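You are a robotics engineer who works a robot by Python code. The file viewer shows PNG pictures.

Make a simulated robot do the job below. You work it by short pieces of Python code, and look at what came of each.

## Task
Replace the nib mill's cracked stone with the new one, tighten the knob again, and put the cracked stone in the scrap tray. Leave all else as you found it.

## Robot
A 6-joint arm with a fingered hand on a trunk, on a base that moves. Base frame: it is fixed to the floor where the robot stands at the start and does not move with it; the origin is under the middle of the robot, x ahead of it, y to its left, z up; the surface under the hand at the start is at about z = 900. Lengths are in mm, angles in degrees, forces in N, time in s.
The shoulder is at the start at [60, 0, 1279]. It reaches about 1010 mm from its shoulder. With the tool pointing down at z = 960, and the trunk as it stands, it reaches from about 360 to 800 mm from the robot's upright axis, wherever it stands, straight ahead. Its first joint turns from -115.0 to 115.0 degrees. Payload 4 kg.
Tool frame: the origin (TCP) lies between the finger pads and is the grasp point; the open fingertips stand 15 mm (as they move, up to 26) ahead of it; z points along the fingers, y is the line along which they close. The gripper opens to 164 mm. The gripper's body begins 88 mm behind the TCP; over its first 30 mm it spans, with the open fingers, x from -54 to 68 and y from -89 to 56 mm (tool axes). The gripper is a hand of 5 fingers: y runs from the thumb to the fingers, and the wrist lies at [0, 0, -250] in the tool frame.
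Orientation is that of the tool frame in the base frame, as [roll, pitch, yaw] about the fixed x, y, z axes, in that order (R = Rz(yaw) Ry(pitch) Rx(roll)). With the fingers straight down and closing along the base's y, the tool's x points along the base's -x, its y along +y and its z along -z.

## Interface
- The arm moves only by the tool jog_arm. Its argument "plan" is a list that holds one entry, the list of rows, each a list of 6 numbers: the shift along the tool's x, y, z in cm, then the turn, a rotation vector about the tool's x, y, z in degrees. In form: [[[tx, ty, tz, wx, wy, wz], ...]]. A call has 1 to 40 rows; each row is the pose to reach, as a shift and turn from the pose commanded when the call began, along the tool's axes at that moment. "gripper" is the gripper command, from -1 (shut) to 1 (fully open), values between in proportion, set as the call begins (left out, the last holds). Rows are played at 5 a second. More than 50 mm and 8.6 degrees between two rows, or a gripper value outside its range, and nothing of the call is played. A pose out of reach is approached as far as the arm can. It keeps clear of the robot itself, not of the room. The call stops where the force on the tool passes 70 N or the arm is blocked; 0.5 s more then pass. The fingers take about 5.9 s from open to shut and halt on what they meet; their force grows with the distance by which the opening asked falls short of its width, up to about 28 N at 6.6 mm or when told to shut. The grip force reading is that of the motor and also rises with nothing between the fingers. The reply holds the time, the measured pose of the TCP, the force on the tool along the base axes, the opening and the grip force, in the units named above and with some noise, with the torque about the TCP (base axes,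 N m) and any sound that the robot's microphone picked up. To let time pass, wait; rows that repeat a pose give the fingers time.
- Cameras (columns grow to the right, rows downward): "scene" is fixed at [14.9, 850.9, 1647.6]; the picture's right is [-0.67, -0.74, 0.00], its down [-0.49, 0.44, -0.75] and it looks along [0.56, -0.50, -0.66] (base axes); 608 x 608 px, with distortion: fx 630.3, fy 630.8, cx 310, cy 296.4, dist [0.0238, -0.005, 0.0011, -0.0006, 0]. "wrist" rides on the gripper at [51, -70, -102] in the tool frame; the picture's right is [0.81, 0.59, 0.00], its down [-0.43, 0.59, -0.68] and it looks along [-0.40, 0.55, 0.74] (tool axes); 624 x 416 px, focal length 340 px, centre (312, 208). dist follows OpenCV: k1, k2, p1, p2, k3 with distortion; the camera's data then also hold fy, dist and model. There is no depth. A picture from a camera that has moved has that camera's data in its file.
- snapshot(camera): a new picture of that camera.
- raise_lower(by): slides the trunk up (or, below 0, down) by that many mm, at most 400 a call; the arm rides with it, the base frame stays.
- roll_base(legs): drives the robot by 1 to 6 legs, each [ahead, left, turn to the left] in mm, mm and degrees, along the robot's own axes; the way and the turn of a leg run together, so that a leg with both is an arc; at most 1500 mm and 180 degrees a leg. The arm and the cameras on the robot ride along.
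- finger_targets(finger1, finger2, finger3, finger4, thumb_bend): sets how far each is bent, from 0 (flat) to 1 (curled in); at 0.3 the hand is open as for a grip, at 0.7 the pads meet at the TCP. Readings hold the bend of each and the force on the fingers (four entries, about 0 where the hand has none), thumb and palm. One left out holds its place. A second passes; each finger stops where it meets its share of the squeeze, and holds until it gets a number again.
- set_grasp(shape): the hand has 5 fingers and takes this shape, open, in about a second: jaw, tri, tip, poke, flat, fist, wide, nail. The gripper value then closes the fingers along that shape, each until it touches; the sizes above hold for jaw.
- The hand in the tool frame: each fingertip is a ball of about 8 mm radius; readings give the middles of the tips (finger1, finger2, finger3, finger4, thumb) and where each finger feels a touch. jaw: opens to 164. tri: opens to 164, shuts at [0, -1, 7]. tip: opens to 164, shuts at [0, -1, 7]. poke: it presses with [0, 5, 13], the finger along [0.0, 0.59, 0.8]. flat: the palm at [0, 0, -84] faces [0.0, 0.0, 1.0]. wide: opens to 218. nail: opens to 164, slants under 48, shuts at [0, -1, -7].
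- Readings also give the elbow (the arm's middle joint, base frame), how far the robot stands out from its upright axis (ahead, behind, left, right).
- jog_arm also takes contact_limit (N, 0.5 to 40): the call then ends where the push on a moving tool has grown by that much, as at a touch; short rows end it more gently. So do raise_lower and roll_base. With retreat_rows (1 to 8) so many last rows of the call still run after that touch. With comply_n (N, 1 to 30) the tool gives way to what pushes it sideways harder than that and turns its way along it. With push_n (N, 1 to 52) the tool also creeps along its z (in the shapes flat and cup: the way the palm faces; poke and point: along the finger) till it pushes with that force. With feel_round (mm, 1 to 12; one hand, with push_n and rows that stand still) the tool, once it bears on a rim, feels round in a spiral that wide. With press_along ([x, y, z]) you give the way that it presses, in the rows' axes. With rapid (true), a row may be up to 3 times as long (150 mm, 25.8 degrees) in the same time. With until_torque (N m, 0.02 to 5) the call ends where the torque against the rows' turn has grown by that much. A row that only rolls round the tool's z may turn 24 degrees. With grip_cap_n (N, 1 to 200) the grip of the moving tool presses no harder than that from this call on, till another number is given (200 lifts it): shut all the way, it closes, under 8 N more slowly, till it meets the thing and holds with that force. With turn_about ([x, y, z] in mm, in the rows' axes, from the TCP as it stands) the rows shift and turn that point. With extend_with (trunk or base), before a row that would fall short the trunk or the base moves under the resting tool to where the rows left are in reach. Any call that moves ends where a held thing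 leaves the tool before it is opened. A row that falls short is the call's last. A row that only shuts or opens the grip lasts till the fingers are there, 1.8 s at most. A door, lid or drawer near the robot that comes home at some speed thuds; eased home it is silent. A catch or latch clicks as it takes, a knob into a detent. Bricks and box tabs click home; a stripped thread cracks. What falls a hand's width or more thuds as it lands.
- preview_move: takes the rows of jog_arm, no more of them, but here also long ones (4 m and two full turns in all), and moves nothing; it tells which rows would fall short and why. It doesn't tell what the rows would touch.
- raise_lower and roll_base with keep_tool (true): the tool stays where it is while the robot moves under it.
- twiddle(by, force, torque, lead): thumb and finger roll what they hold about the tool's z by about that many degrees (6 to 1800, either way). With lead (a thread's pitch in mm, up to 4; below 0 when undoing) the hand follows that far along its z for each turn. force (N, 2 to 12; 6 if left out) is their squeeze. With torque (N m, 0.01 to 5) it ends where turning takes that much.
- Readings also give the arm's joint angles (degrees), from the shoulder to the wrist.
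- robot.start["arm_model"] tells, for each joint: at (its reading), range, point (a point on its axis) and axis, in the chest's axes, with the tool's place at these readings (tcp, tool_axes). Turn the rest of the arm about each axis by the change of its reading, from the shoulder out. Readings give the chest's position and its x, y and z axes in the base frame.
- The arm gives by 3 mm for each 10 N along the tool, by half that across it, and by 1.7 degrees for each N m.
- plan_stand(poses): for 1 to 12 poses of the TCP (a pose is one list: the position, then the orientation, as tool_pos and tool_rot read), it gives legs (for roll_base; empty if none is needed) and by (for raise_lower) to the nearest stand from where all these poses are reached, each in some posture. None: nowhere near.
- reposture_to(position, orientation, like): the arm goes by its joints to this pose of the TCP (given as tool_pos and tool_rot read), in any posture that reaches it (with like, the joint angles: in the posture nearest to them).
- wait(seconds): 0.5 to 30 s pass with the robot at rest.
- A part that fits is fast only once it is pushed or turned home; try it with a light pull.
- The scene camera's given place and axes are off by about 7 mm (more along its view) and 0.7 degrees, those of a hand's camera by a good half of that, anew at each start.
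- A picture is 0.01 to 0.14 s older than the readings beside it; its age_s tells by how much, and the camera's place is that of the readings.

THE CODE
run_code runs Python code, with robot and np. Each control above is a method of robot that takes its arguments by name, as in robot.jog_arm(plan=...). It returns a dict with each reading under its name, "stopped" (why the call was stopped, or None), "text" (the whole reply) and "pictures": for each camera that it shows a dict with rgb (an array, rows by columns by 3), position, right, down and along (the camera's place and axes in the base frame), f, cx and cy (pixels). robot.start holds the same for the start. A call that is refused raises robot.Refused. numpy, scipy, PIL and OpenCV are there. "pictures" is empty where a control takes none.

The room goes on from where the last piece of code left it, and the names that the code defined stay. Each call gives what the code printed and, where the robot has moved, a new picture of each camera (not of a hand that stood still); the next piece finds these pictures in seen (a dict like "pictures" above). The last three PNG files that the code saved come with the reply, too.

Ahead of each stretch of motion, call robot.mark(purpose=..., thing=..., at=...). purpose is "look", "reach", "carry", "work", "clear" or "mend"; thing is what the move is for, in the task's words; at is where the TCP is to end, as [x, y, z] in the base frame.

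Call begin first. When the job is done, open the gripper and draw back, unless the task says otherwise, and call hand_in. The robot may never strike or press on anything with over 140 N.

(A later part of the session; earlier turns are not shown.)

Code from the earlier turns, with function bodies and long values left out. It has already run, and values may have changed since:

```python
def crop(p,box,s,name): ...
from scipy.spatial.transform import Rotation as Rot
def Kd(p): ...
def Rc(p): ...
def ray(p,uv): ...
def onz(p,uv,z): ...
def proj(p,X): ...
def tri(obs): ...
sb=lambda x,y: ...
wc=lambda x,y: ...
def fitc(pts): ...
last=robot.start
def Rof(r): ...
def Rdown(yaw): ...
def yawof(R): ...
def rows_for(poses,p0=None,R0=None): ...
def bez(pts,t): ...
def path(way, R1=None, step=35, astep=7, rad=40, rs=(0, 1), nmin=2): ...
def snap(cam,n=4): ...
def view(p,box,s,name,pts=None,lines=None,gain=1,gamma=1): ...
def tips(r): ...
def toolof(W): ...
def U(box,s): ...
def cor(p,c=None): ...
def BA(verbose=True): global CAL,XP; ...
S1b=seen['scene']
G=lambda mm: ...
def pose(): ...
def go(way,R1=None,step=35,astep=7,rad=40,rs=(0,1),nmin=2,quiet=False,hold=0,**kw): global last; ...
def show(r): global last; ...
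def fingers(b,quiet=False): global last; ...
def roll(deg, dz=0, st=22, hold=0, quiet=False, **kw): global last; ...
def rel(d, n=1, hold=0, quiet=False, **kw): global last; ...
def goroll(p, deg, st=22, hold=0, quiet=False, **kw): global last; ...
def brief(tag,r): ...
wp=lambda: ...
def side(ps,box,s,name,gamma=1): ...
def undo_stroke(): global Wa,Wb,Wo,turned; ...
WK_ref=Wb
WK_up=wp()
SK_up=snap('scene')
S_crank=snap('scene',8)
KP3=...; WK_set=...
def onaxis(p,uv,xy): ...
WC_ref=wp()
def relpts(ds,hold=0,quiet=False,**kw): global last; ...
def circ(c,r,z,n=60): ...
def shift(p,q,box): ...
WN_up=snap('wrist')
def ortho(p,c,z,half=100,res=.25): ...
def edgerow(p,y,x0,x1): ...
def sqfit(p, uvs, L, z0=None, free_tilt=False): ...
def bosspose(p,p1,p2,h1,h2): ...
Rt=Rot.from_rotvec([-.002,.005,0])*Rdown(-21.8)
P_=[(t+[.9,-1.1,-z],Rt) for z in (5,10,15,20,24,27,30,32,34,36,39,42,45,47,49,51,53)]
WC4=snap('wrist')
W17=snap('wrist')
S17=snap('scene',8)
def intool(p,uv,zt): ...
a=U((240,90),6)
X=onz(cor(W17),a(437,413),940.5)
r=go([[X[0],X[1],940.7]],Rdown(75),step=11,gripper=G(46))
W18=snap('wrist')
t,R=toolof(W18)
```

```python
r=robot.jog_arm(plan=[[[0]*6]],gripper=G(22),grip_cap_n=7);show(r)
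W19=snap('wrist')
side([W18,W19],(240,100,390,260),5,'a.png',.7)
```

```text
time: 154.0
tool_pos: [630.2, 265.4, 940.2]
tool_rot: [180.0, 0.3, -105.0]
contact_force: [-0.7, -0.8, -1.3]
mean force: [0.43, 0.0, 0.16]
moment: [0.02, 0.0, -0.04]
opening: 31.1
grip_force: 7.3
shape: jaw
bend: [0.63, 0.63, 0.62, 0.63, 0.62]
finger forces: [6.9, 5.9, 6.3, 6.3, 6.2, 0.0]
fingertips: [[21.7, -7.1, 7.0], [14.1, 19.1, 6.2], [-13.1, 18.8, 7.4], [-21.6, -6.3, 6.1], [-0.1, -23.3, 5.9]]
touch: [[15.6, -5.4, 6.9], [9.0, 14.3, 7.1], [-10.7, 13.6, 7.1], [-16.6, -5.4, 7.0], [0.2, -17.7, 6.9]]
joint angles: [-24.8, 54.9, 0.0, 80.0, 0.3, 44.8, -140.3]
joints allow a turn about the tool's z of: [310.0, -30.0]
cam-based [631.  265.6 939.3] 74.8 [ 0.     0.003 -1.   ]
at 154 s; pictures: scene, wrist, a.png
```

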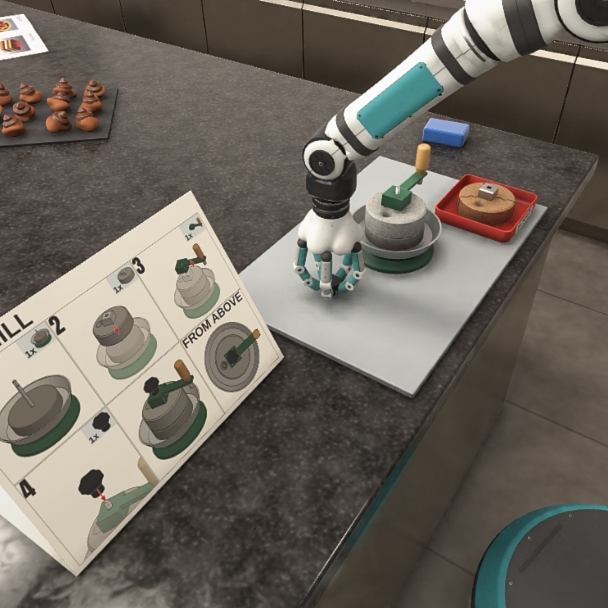

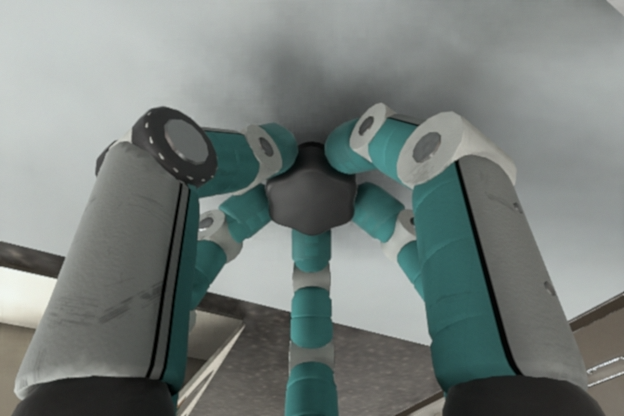

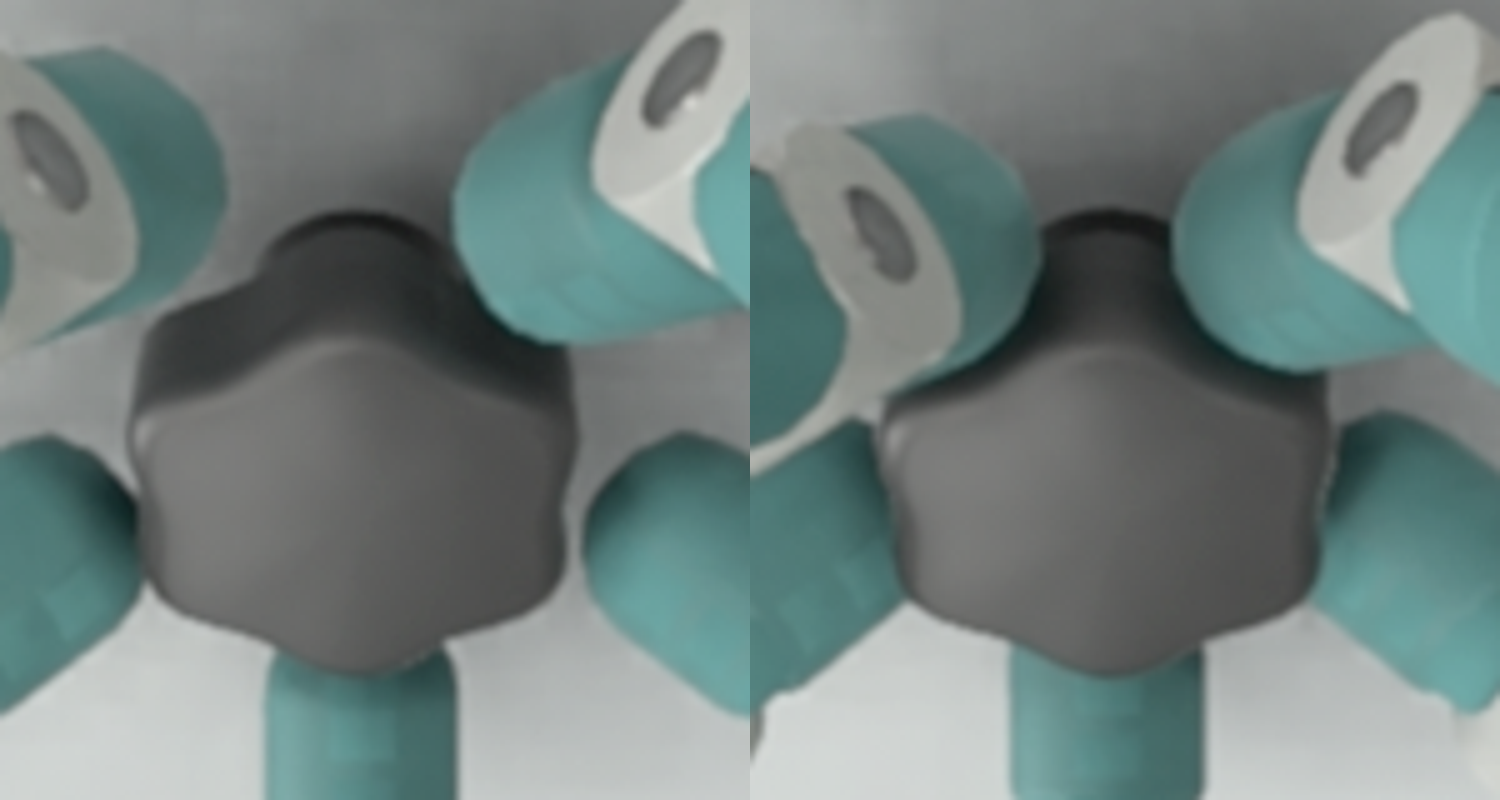

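```python
robot.mark(purpose='carry',thing='knob',at=[643.8,88.5,1068])
t,R=pose()
r=go([[t[0],t[1],1110],[644,88.5,1118],[644,88.5,1092]],Rdown(77),step=30,rad=60,grip_cap_n=10)
WK2=snap('wrist');SK2=snap('scene',6)
side([WK_up,WK2],(250,40,380,240),5.5,'a.png',.7)
side([SK_up,SK2],(370,150,430,220),11,'b.png',.7)
```

```text
time: 157.4
tool_pos: [644.7, 87.8, 1092.7]
tool_rot: [179.7, -0.1, -102.5]
contact_force: [-0.5, 0.1, -0.9]
moment: [0.01, 0.05, 0.0]
opening: 31.3
grip_force: 9.8
shape: jaw
bend: [0.63, 0.63, 0.63, 0.63, 0.62]
finger forces: [9.6, 8.4, 10.0, 9.2, 8.7, 0.0]
fingertips: [[21.7, -7.1, 7.0], [13.0, 19.5, 5.8], [-14.4, 18.3, 6.1], [-21.6, -6.3, 6.1], [-0.1, -23.3, 5.9]]
touch: [[16.6, -6.2, 6.5], [10.2, 13.7, 6.9], [-10.0, 14.0, 7.6], [-17.5, -4.8, 6.2], [0.3, -16.9, 7.0]]
joint angles: [-8.4, 35.3, 0.0, 89.7, 0.1, 55.2, -159.1]
joints allow a turn about the tool's z of: [330.0, -10.0]
cam-based [ 645.6   88.1 1092.8] 77.4 [-0.005 -0.001 -1.   ]
at 157 s; pictures: scene, wrist, a.png, b.png
```

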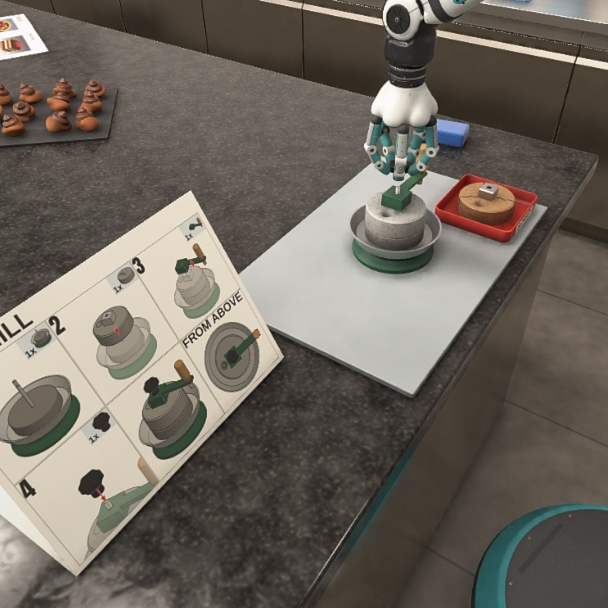

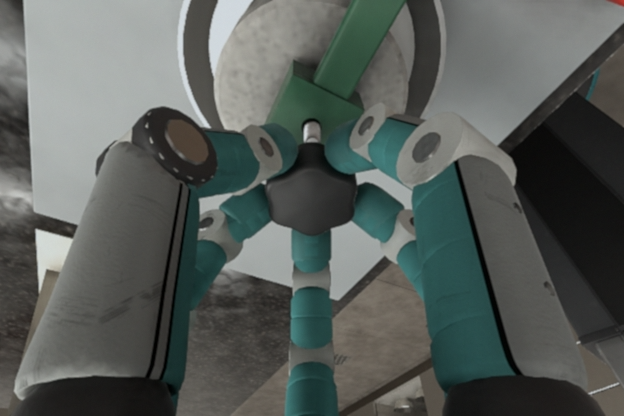

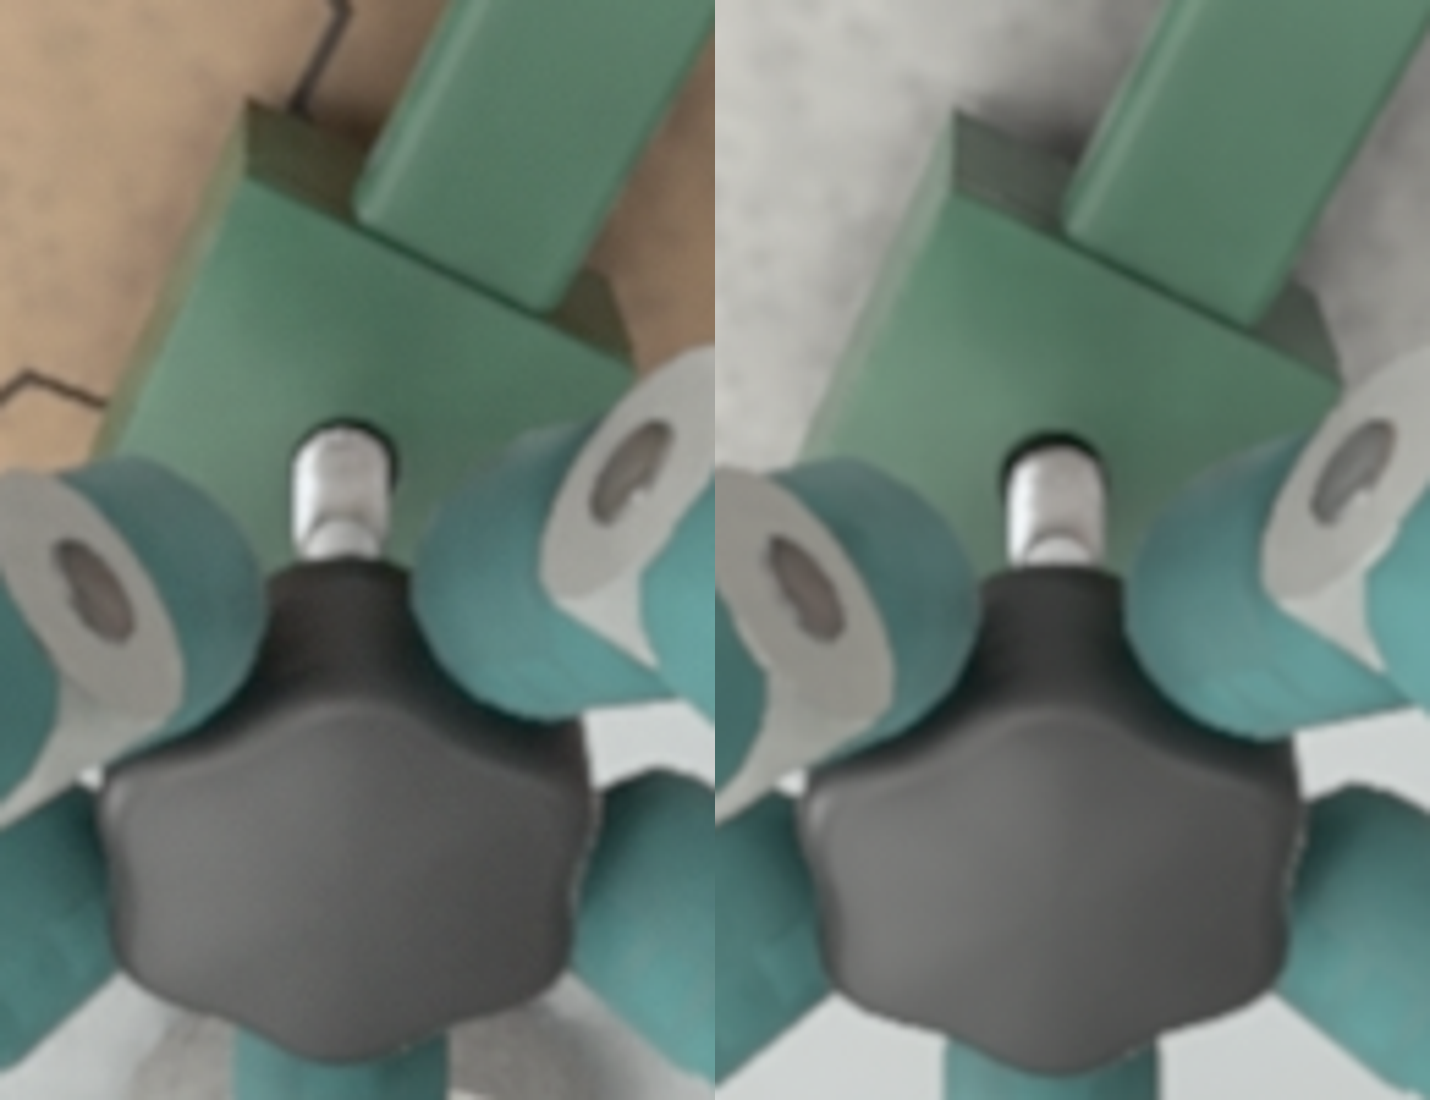

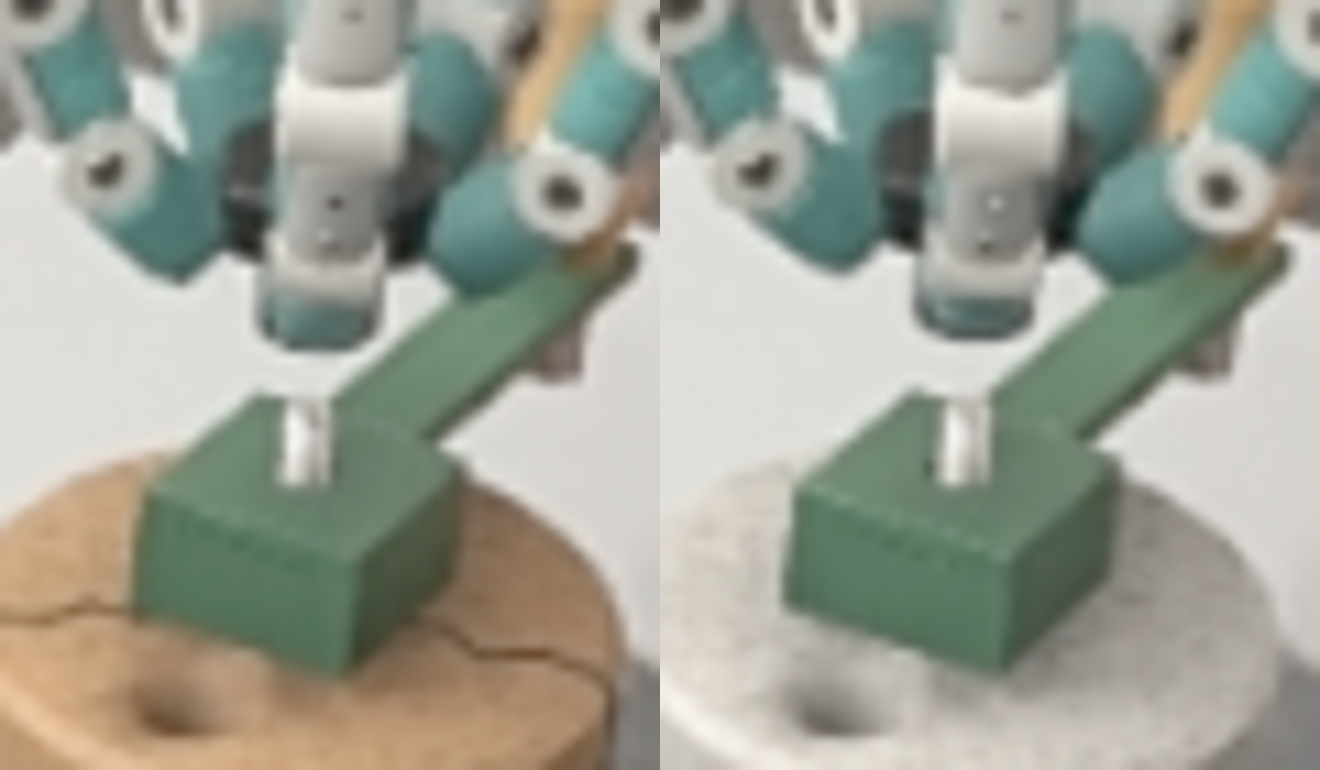

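```python
t,R=pose()
Rt=Rot.from_rotvec([.002,0,0])*Rdown(77)
P_=[(t+[-1.0,-.1,-z],Rt) for z in (4,8,12,14,16,18,20,22,23.5,25,26.5)]
r=robot.jog_arm(plan=[[list(map(float,x)) for x in rows_for(P_,t,R)]],contact_limit=4);show(r)
WK3=snap('wrist')
side([WK_ref,WK3],(200,0,430,250),3.2,'a.png',.7)
```

```text
time: 159.8
tool_pos: [643.5, 88.2, 1066.8]
tool_rot: [-179.7, -0.1, -103.0]
contact_force: [-1.3, 0.9, 1.5]
moment: [0.01, 0.02, -0.02]
opening: 31.4
grip_force: 10.5
shape: jaw
bend: [0.63, 0.63, 0.63, 0.63, 0.62]
finger forces: [9.3, 8.9, 10.4, 9.5, 8.6, 0.1]
fingertips: [[21.7, -7.1, 7.0], [13.0, 19.5, 5.8], [-14.4, 18.3, 6.1], [-21.6, -6.3, 6.1], [-0.1, -23.3, 5.9]]
touch: [[17.2, -6.1, 6.9], [9.9, 14.3, 6.6], [-10.7, 14.1, 7.0], [-17.1, -4.7, 6.4], [0.1, -17.2, 7.0]]
joint angles: [-8.5, 37.0, 0.0, 91.0, 0.0, 51.5, -158.4]
joints allow a turn about the tool's z of: [330.0, -10.0]
cam-based [ 645.2   86.8 1066.5] 76.9 [ 0.007 -0.001 -1.   ]
at 160 s; pictures: scene, wrist, a.png
```

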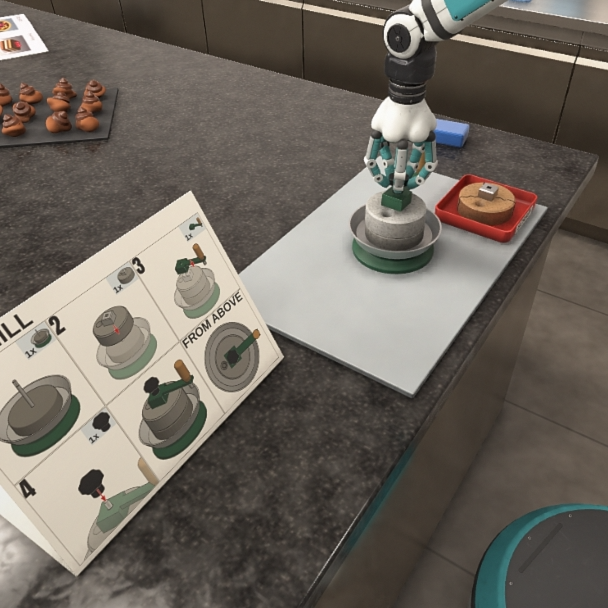

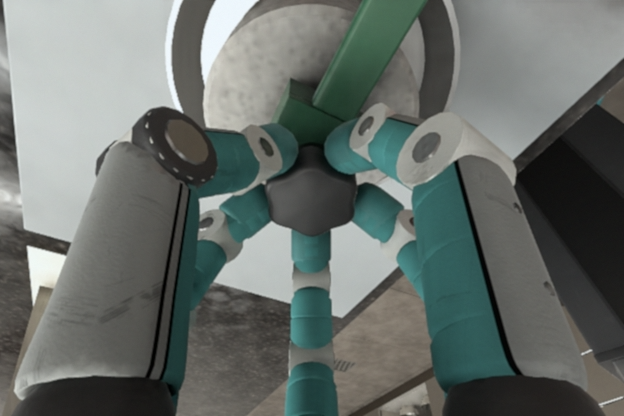

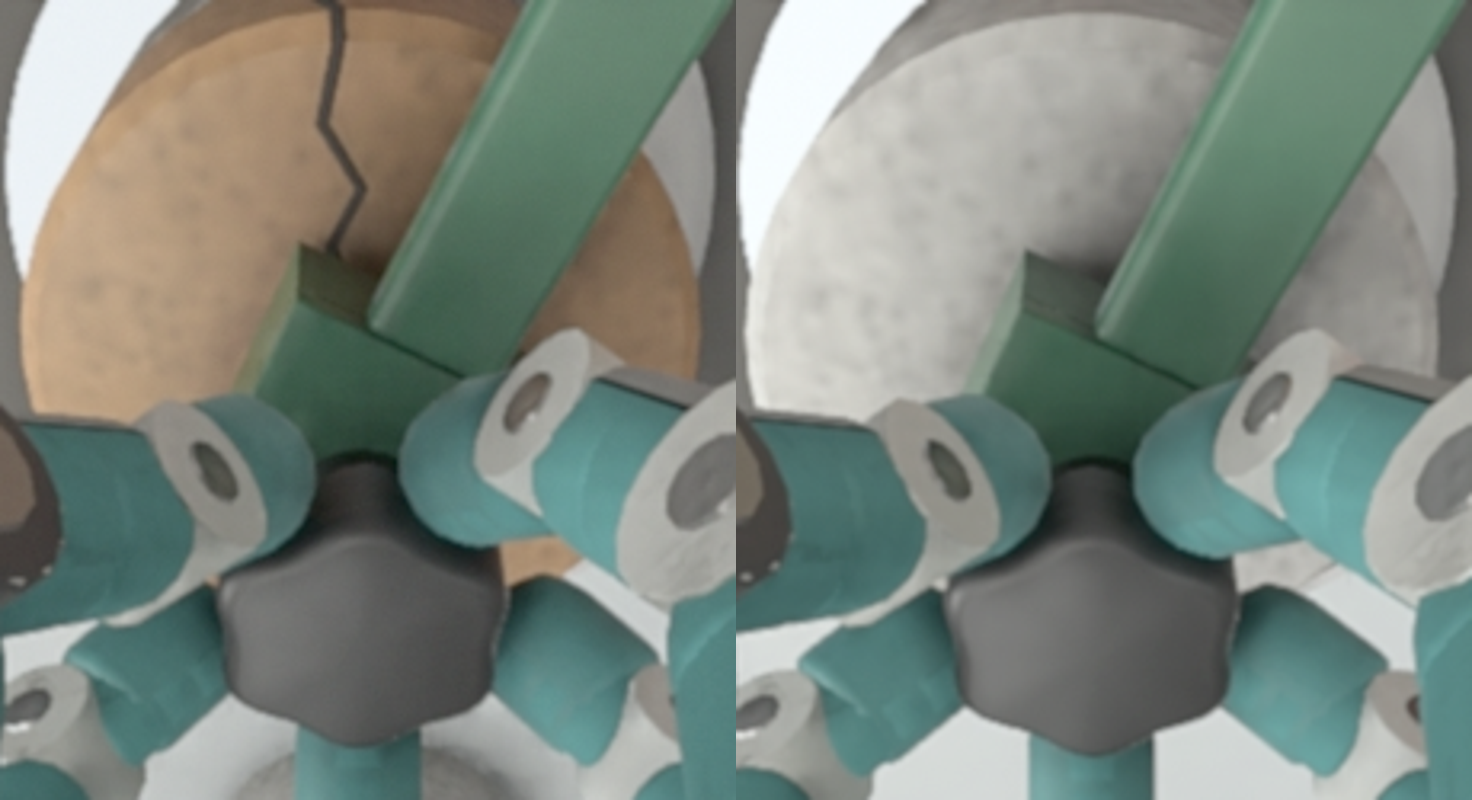

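```python
robot.mark(purpose='work',thing='knob',at=[643.8,88,1061])
r=roll(318,dz=1.8,st=18,hold=2,until_torque=0.25)
WK4=wp();tight=318
if not r['stopped']:
    r=rel([0,0,3.5],1,hold=2)
side([WK3,WK4],(230,40,400,260),4,'a.png',.7)
```

```text
time: 163.9
tool_pos: [643.5, 87.7, 1067.0]
tool_rot: [-179.4, 0.0, -61.5]
contact_force: [-0.1, 0.4, 3.8]
mean force: [0.07, 0.47, 2.64]
moment: [0.01, 0.04, 0.03]
opening: 31.4
grip_force: 9.8
shape: jaw
bend: [0.63, 0.63, 0.63, 0.63, 0.62]
finger forces: [8.7, 9.6, 10.4, 10.3, 8.8, 0.0]
fingertips: [[21.7, -7.3, 5.7], [13.0, 19.5, 5.8], [-14.4, 18.3, 6.1], [-21.6, -6.3, 6.1], [-0.1, -23.3, 5.9]]
touch: [[16.4, -3.8, 6.9], [10.4, 13.5, 5.8], [-11.2, 14.2, 7.2], [-16.6, -5.1, 7.4], [0.3, -18.1, 7.2]]
joint angles: [-8.4, 37.1, 0.0, 91.2, 0.4, 51.2, 159.6]
joints allow a turn about the tool's z of: [10.0, -330.0]
cam-based [ 643.8   89.5 1065.6] 118.6 [ 0.008  0.008 -1.   ]
time: 164.6
tool_pos: [643.7, 88.9, 1067.3]
tool_rot: [-179.6, 0.0, -61.2]
contact_force: [-0.1, 0.2, -4.0]
mean force: [0.24, 0.01, -3.02]
moment: [0.01, 0.01, -0.01]
opening: 31.4
grip_force: 10.0
shape: jaw
bend: [0.63, 0.63, 0.63, 0.63, 0.62]
finger forces: [8.4, 8.5, 9.1, 9.0, 7.7, 0.0]
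fingertips: [[21.9, -7.5, 6.9], [13.0, 19.5, 5.8], [-14.4, 18.3, 6.1], [-21.6, -6.3, 6.1], [-0.1, -23.3, 5.9]]
touch: [[15.4, -4.2, 7.0], [9.8, 13.6, 7.0], [-11.4, 14.3, 7.2], [-17.4, -5.0, 6.7], [-0.7, -17.1, 6.6]]
joint angles: [-8.4, 36.9, 0.0, 91.2, 0.3, 51.3, 159.4]
joints allow a turn about the tool's z of: [10.0, -330.0]
cam-based [ 644.2   87.3 1065.7] 118.7 [ 0.006  0.004 -1.   ]
at 165 s; pictures: scene, wrist, a.png
```

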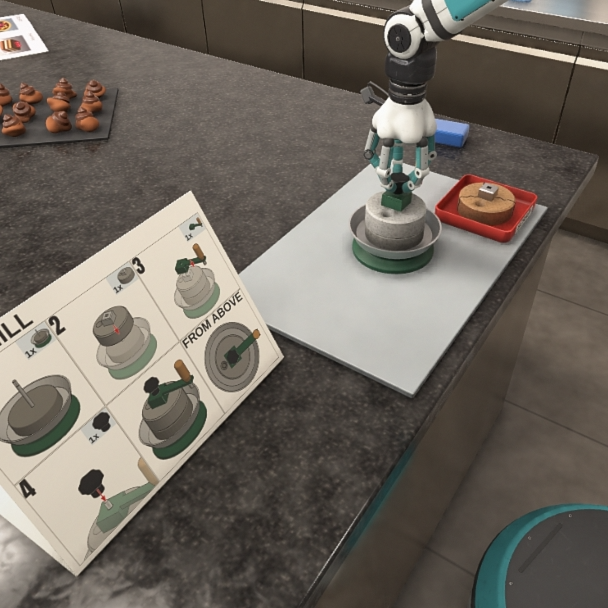

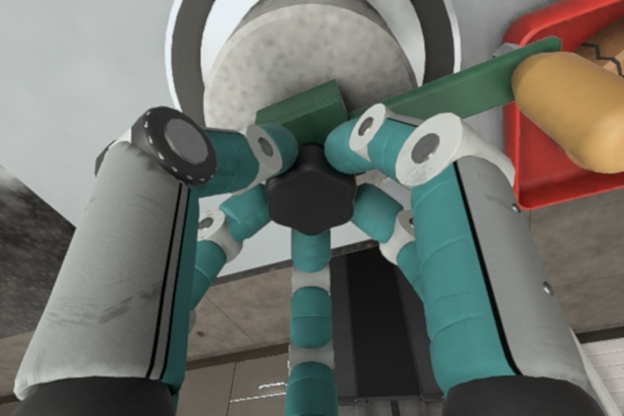

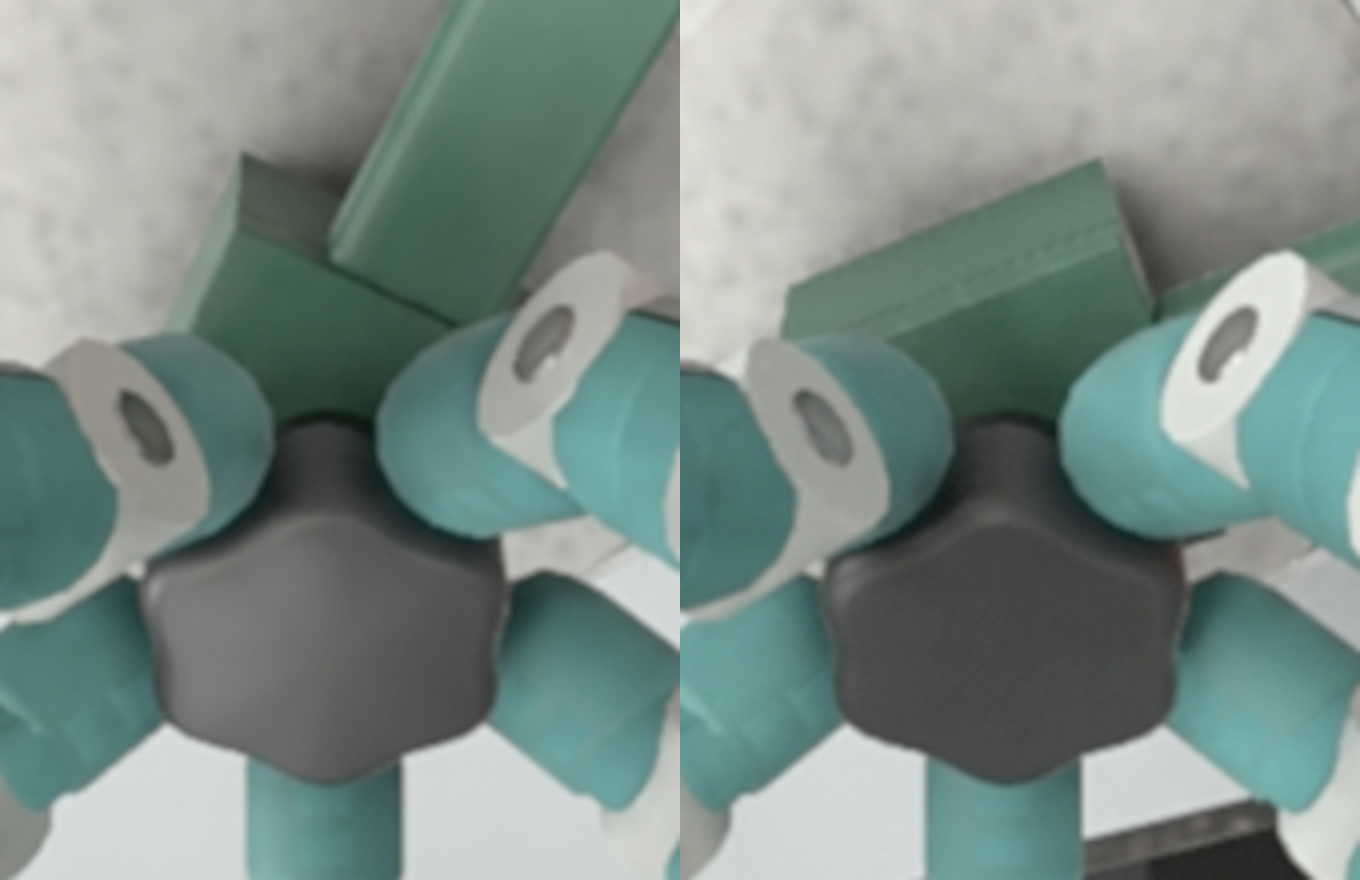

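```python
def grip(mm,**kw):
    global last
    last=robot.jog_arm(plan=[[[0]*6]],gripper=G(mm),**kw);return last
def do_stroke(dzb=0,st=20,tq=0.2):
    global Wa,Wb
    r=grip(47);assert max(r['finger forces'])<1,r['text']
    r=roll(-318,dz=dzb,quiet=True);brief('back',r)
    r=grip(22,grip_cap_n=12);brief('grip',r);Wa=wp()
    r=roll(318,dz=1.1,st=st,until_torque=tq,quiet=True);brief('turn',r);Wb=wp();print(r['tool_pos'],r['joint angles'])
    side([Wa,Wb],(230,40,400,260),4,'a.png',.7)
    return r
r=do_stroke(1.8);tight+=318
if not r['stopped']:
    r=do_stroke();tight+=318
side([S1b,snap('scene')],(375,165,425,220),12,'b.png',.7)
```

```text
back None [ 644.4   88.1 1066.1] 76.9 F [-0.8, 0.3, -0.1] M [-0.03, 0.02, 0.02] ff [0.1, 0.1, 0.0, 0.0, 0.0, 0.0] []
grip None [ 643.1   88.4 1065.8] 76.8 F [0.15, -0.34, 0.19] M [-0.04, -0.05, 0.0] ff [10.8, 10.2, 10.2, 9.5, 11.8, 0.1] []
turn None [ 643.7   89.8 1065.2] 119.1 F [0.5, 1.5, -0.5] M [-0.03, 0.01, 0.06] ff [11.1, 10.7, 10.7, 10.2, 12.6, 0.1] []
[643.2, 88.7, 1065.8] [-8.5, 37.2, 0.0, 91.0, 0.2, 51.4, 159.3]
back None [ 643.9   87.4 1065.1] 77.0 F [-0.5, -0.4, -0.2] M [0.05, -0.03, -0.01] ff [0.0, 0.0, 0.1, 0.1, 0.1, 0.1] []
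grip None [ 644.6   88.4 1064.5] 76.8 F [0.02, 0.06, 0.25] M [0.01, -0.02, 0.0] ff [8.4, 7.7, 9.1, 7.9, 9.1, 0.0] []
turn None [ 644.4   87.9 1062.7] 119.0 F [0.5, 0.6, -0.6] M [0.05, 0.03, 0.03] ff [11.0, 9.5, 12.1, 10.7, 11.2, 0.0] []
[643.7, 88.2, 1063.5] [-8.4, 37.2, 0.0, 91.3, 0.4, 51.0, 159.0]
at 184 s; pictures: scene, wrist, a.png, b.png
```

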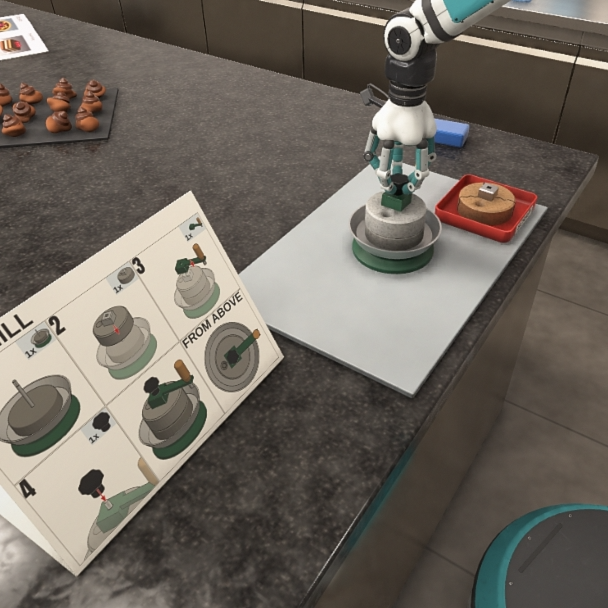

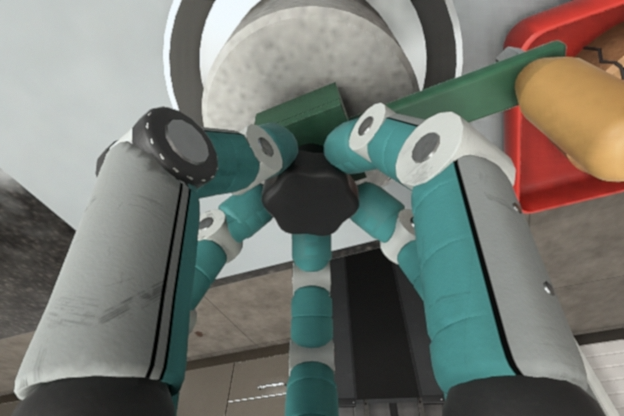

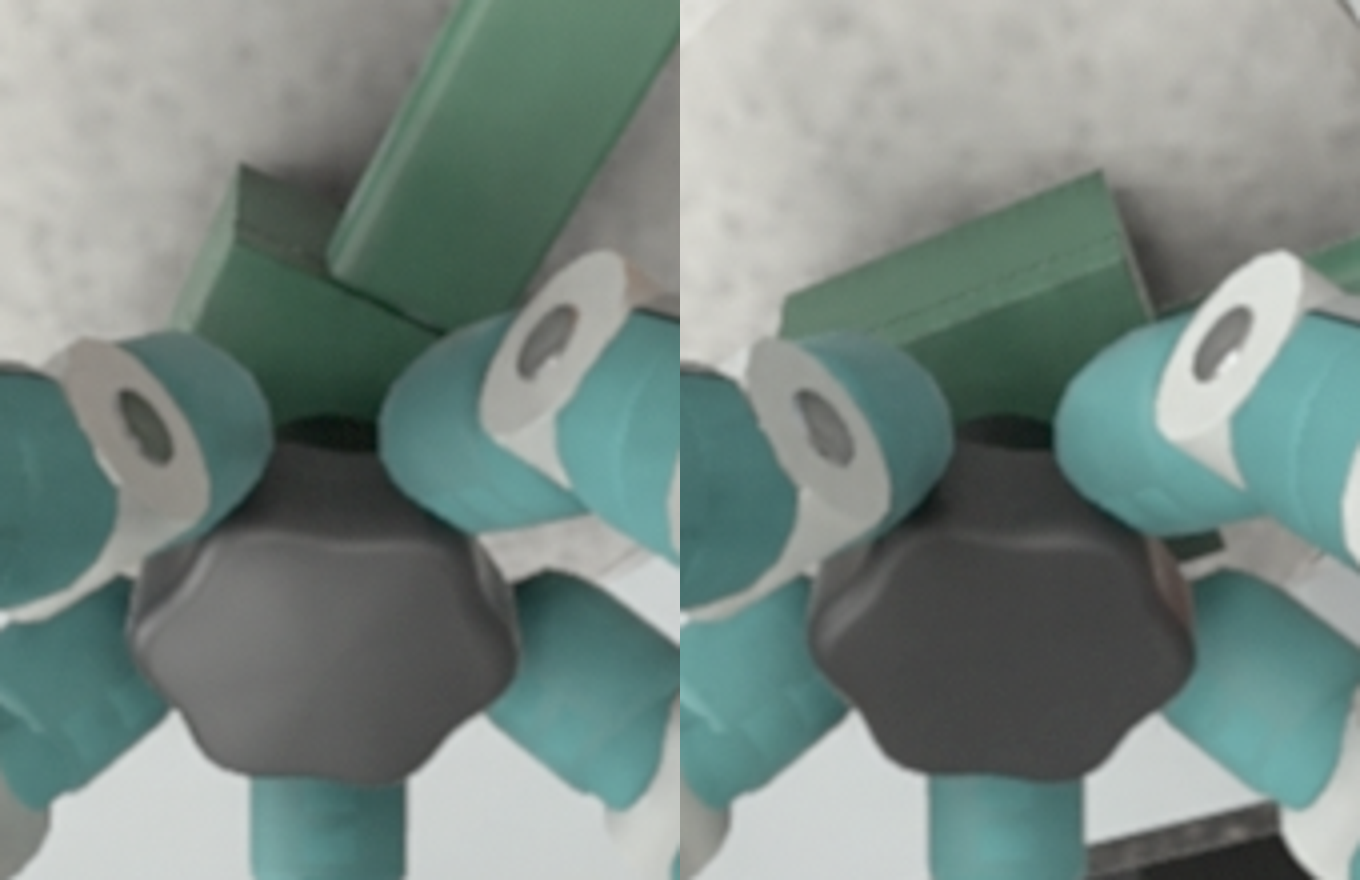

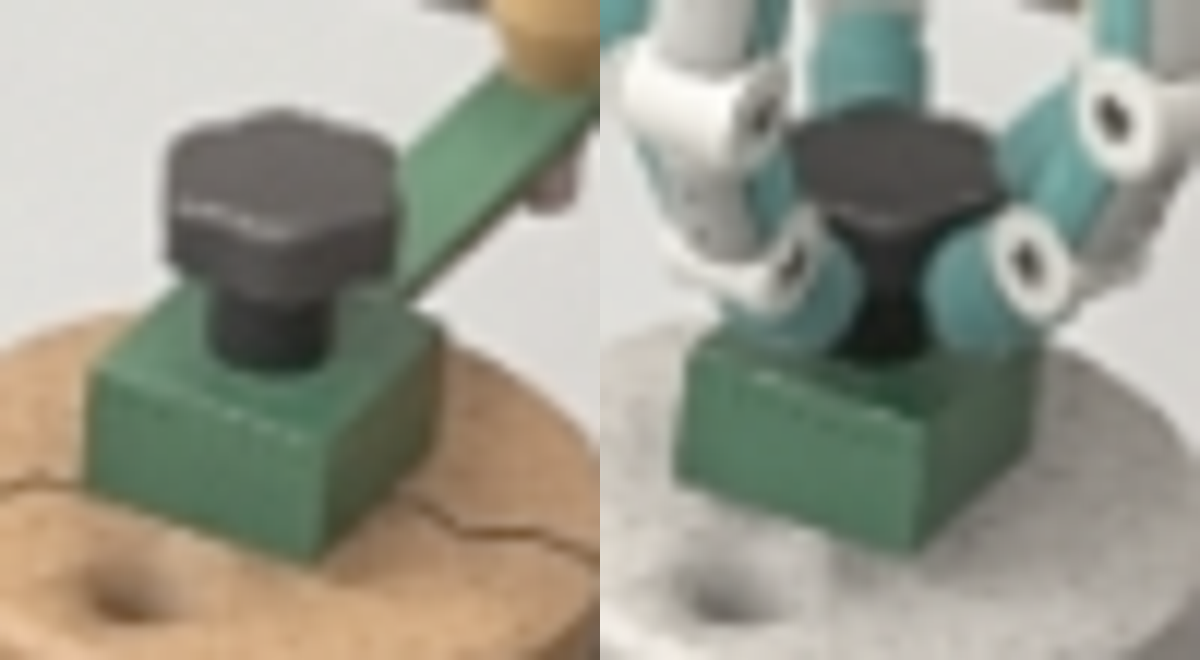

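```python
r=do_stroke(st=14,tq=0.2);print(r['text'])
side([S1b,snap('scene')],(365,135,445,220),8,'b.png',.7)
```

```text
back None [ 644.1   88.2 1064.2] 76.9 F [0.2, 0.1, 0.5] M [0.01, -0.02, -0.02] ff [0.0, 0.0, 0.0, 0.0, 0.0, 0.0] []
grip None [ 644.3   88.3 1064.2] 77.0 F [-0.33, 0.27, 0.35] M [-0.04, -0.01, 0.0] ff [10.0, 11.1, 10.6, 10.7, 10.2, 0.0] []
turn None [ 644.1   88.7 1062.5] 119.1 F [-0.7, 0.8, 0.3] M [-0.01, 0.07, 0.06] ff [10.8, 12.2, 11.8, 10.9, 10.1, 0.1] []
[642.7, 88.8, 1062.7] [-8.4, 37.6, 0.0, 90.9, 0.3, 51.3, 159.2]
time: 195.4
tool_pos: [642.7, 88.8, 1062.7]
tool_rot: [-179.8, 0.1, -61.0]
contact_force: [-0.7, 0.8, 0.3]
moment: [-0.01, 0.07, 0.06]
opening: 31.1
grip_force: 12.2
shape: jaw
bend: [0.63, 0.63, 0.63, 0.63, 0.62]
finger forces: [10.8, 12.2, 11.8, 10.9, 10.1, 0.1]
fingertips: [[22.2, -7.7, 6.2], [13.3, 18.2, 5.7], [-12.7, 19.1, 6.6], [-22.0, -5.6, 6.0], [0.2, -23.3, 5.8]]
touch: [[16.4, -6.2, 7.3], [10.6, 13.7, 6.8], [-10.0, 13.6, 6.3], [-16.1, -4.7, 7.4], [1.1, -17.1, 6.5]]
joint angles: [-8.4, 37.6, 0.0, 90.9, 0.3, 51.3, 159.2]
elbow: [305.3, 33.9, 1533.3]
joints allow a turn about the tool's z of: [10.0, -330.0]
trunk travel left (down, up): [-807.0, 183.0]
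robot x, y, heading: [4.9, 3.0, -0.1]
stands out: [759.0, 308.0, 308.0, 308.0]
chest position: [2.1, 1.9, 1279.1]
chest axes: [[1.0, 0.0, -0.0018], [0.0, 1.0, -0.0013], [0.0018, 0.0013, 1.0]]
at 195 s; pictures: scene, wrist, a.png, b.png
```

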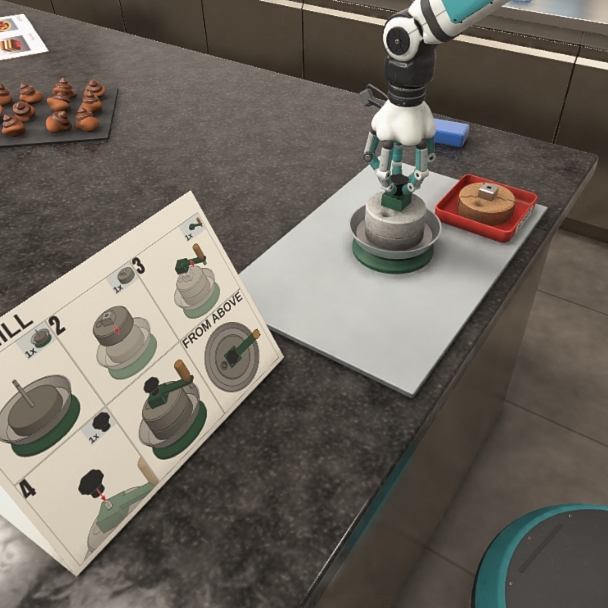

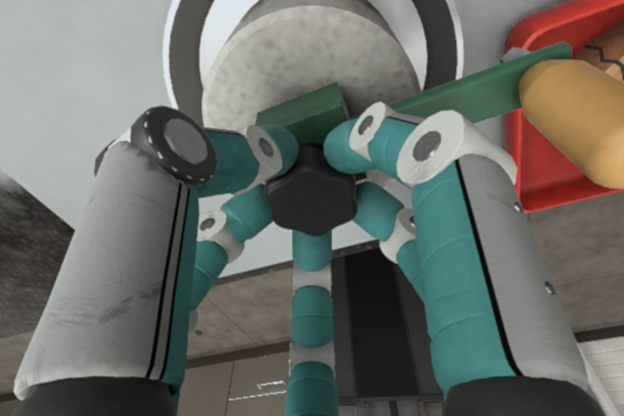

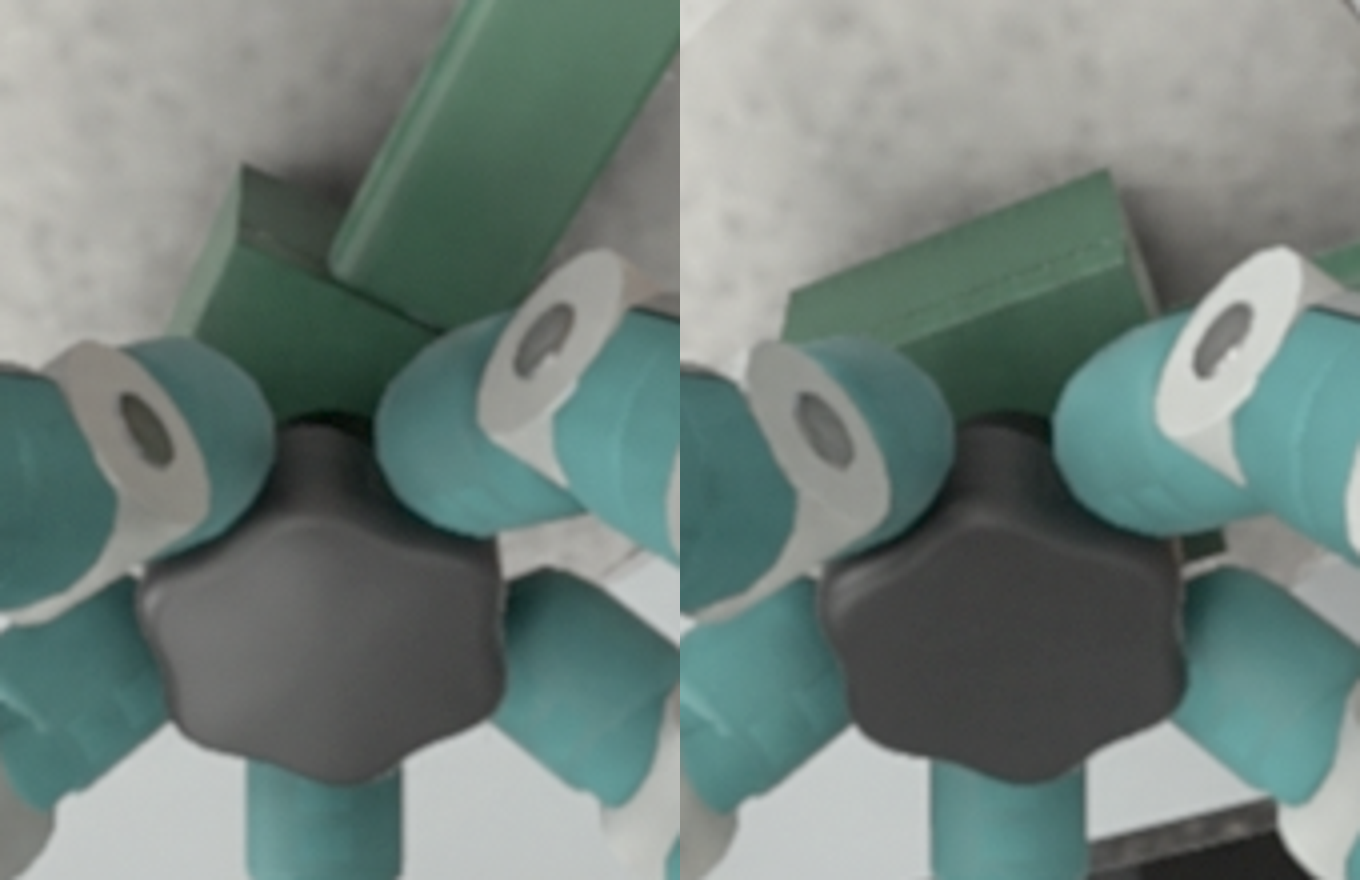

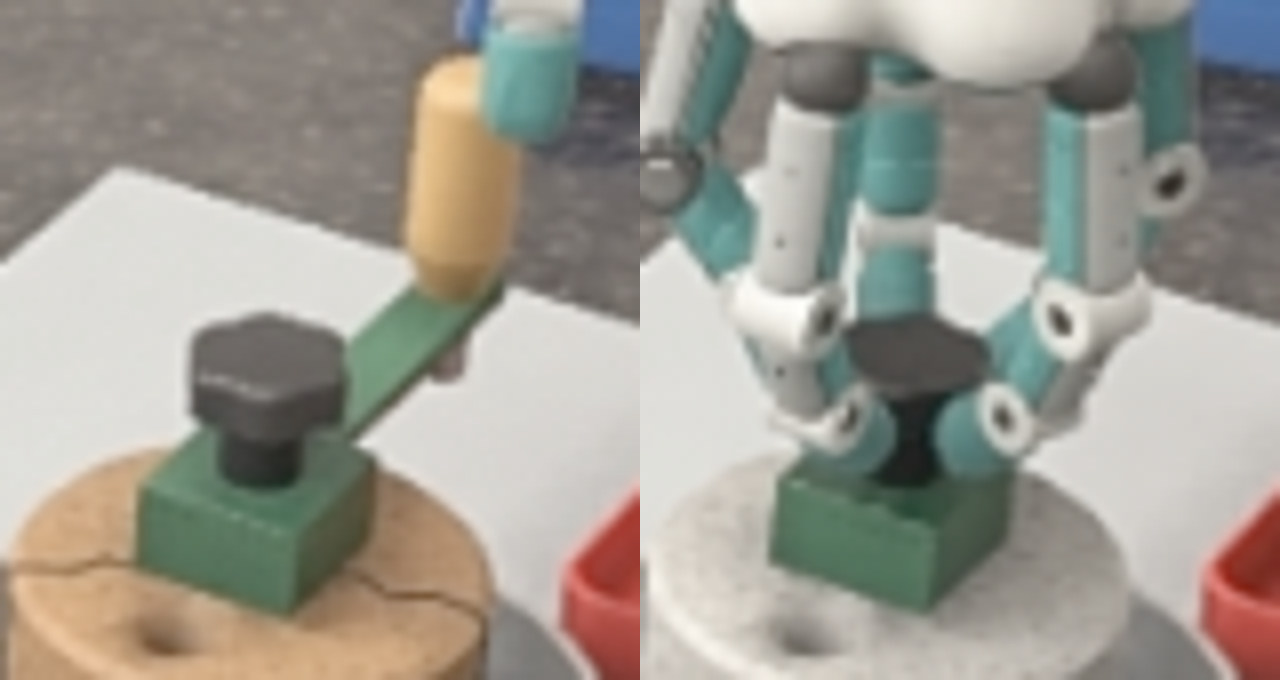

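```python
tight=1272
r=grip(47);assert max(r['finger forces'])<1
r=roll(-318,quiet=True);brief('back',r)
r=grip(22,grip_cap_n=20);brief('grip',r);Wa=wp();j0=r['joint angles'][6]
r=roll(318,dz=1.1,st=8.5,until_torque=0.3);Wb=wp()
print('turned',r['joint angles'][6]-j0)
side([Wa,Wb],(230,40,400,260),4,'a.png',.7)
side([S1b,snap('scene')],(365,135,445,220),8,'b.png',.7)
```

```text
back None [ 643.8   88.1 1063.8] 77.2 F [-0.2, -0.2, -0.1] M [-0.05, 0.04, -0.02] ff [0.0, 0.0, 0.0, 0.0, 0.1, 0.1] []
grip None [ 643.6   88.  1063.3] 76.9 F [-0.12, -0.27, 0.34] M [-0.03, 0.02, 0.07] ff [17.7, 18.6, 17.8, 16.0, 18.6, 0.0] []
time: 208.1
tool_pos: [641.7, 89.1, 1062.5]
tool_rot: [-180.0, -0.1, 20.9]
contact_force: [-0.7, 0.3, 0.1]
moment: [0.04, -0.08, 0.3]
opening: 30.7
grip_force: 20.5
shape: jaw
bend: [0.63, 0.63, 0.63, 0.64, 0.62]
finger forces: [19.4, 19.4, 18.4, 17.2, 19.3, 0.1]
fingertips: [[20.9, -8.8, 7.0], [14.8, 17.0, 6.2], [-12.0, 18.9, 5.6], [-21.5, -5.6, 6.1], [-0.3, -22.2, 6.0]]
touch: [[17.2, -6.5, 7.6], [11.8, 14.0, 7.1], [-9.0, 14.9, 7.1], [-16.6, -3.2, 5.7], [-0.7, -17.5, 6.0]]
joint angles: [-8.5, 37.5, 0.0, 91.0, 0.2, 51.2, 77.5]
joints allow a turn about the tool's z of: [90.0, -250.0]
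stopped in row 29: the torque grew by the amount asked; the commanded pose is now the measured one
cam-based [ 643.1   88.5 1061.3] -159.2 [ 0.002  0.002 -1.   ]
turned 236.0
at 208 s; pictures: scene, wrist, a.png, b.png
```

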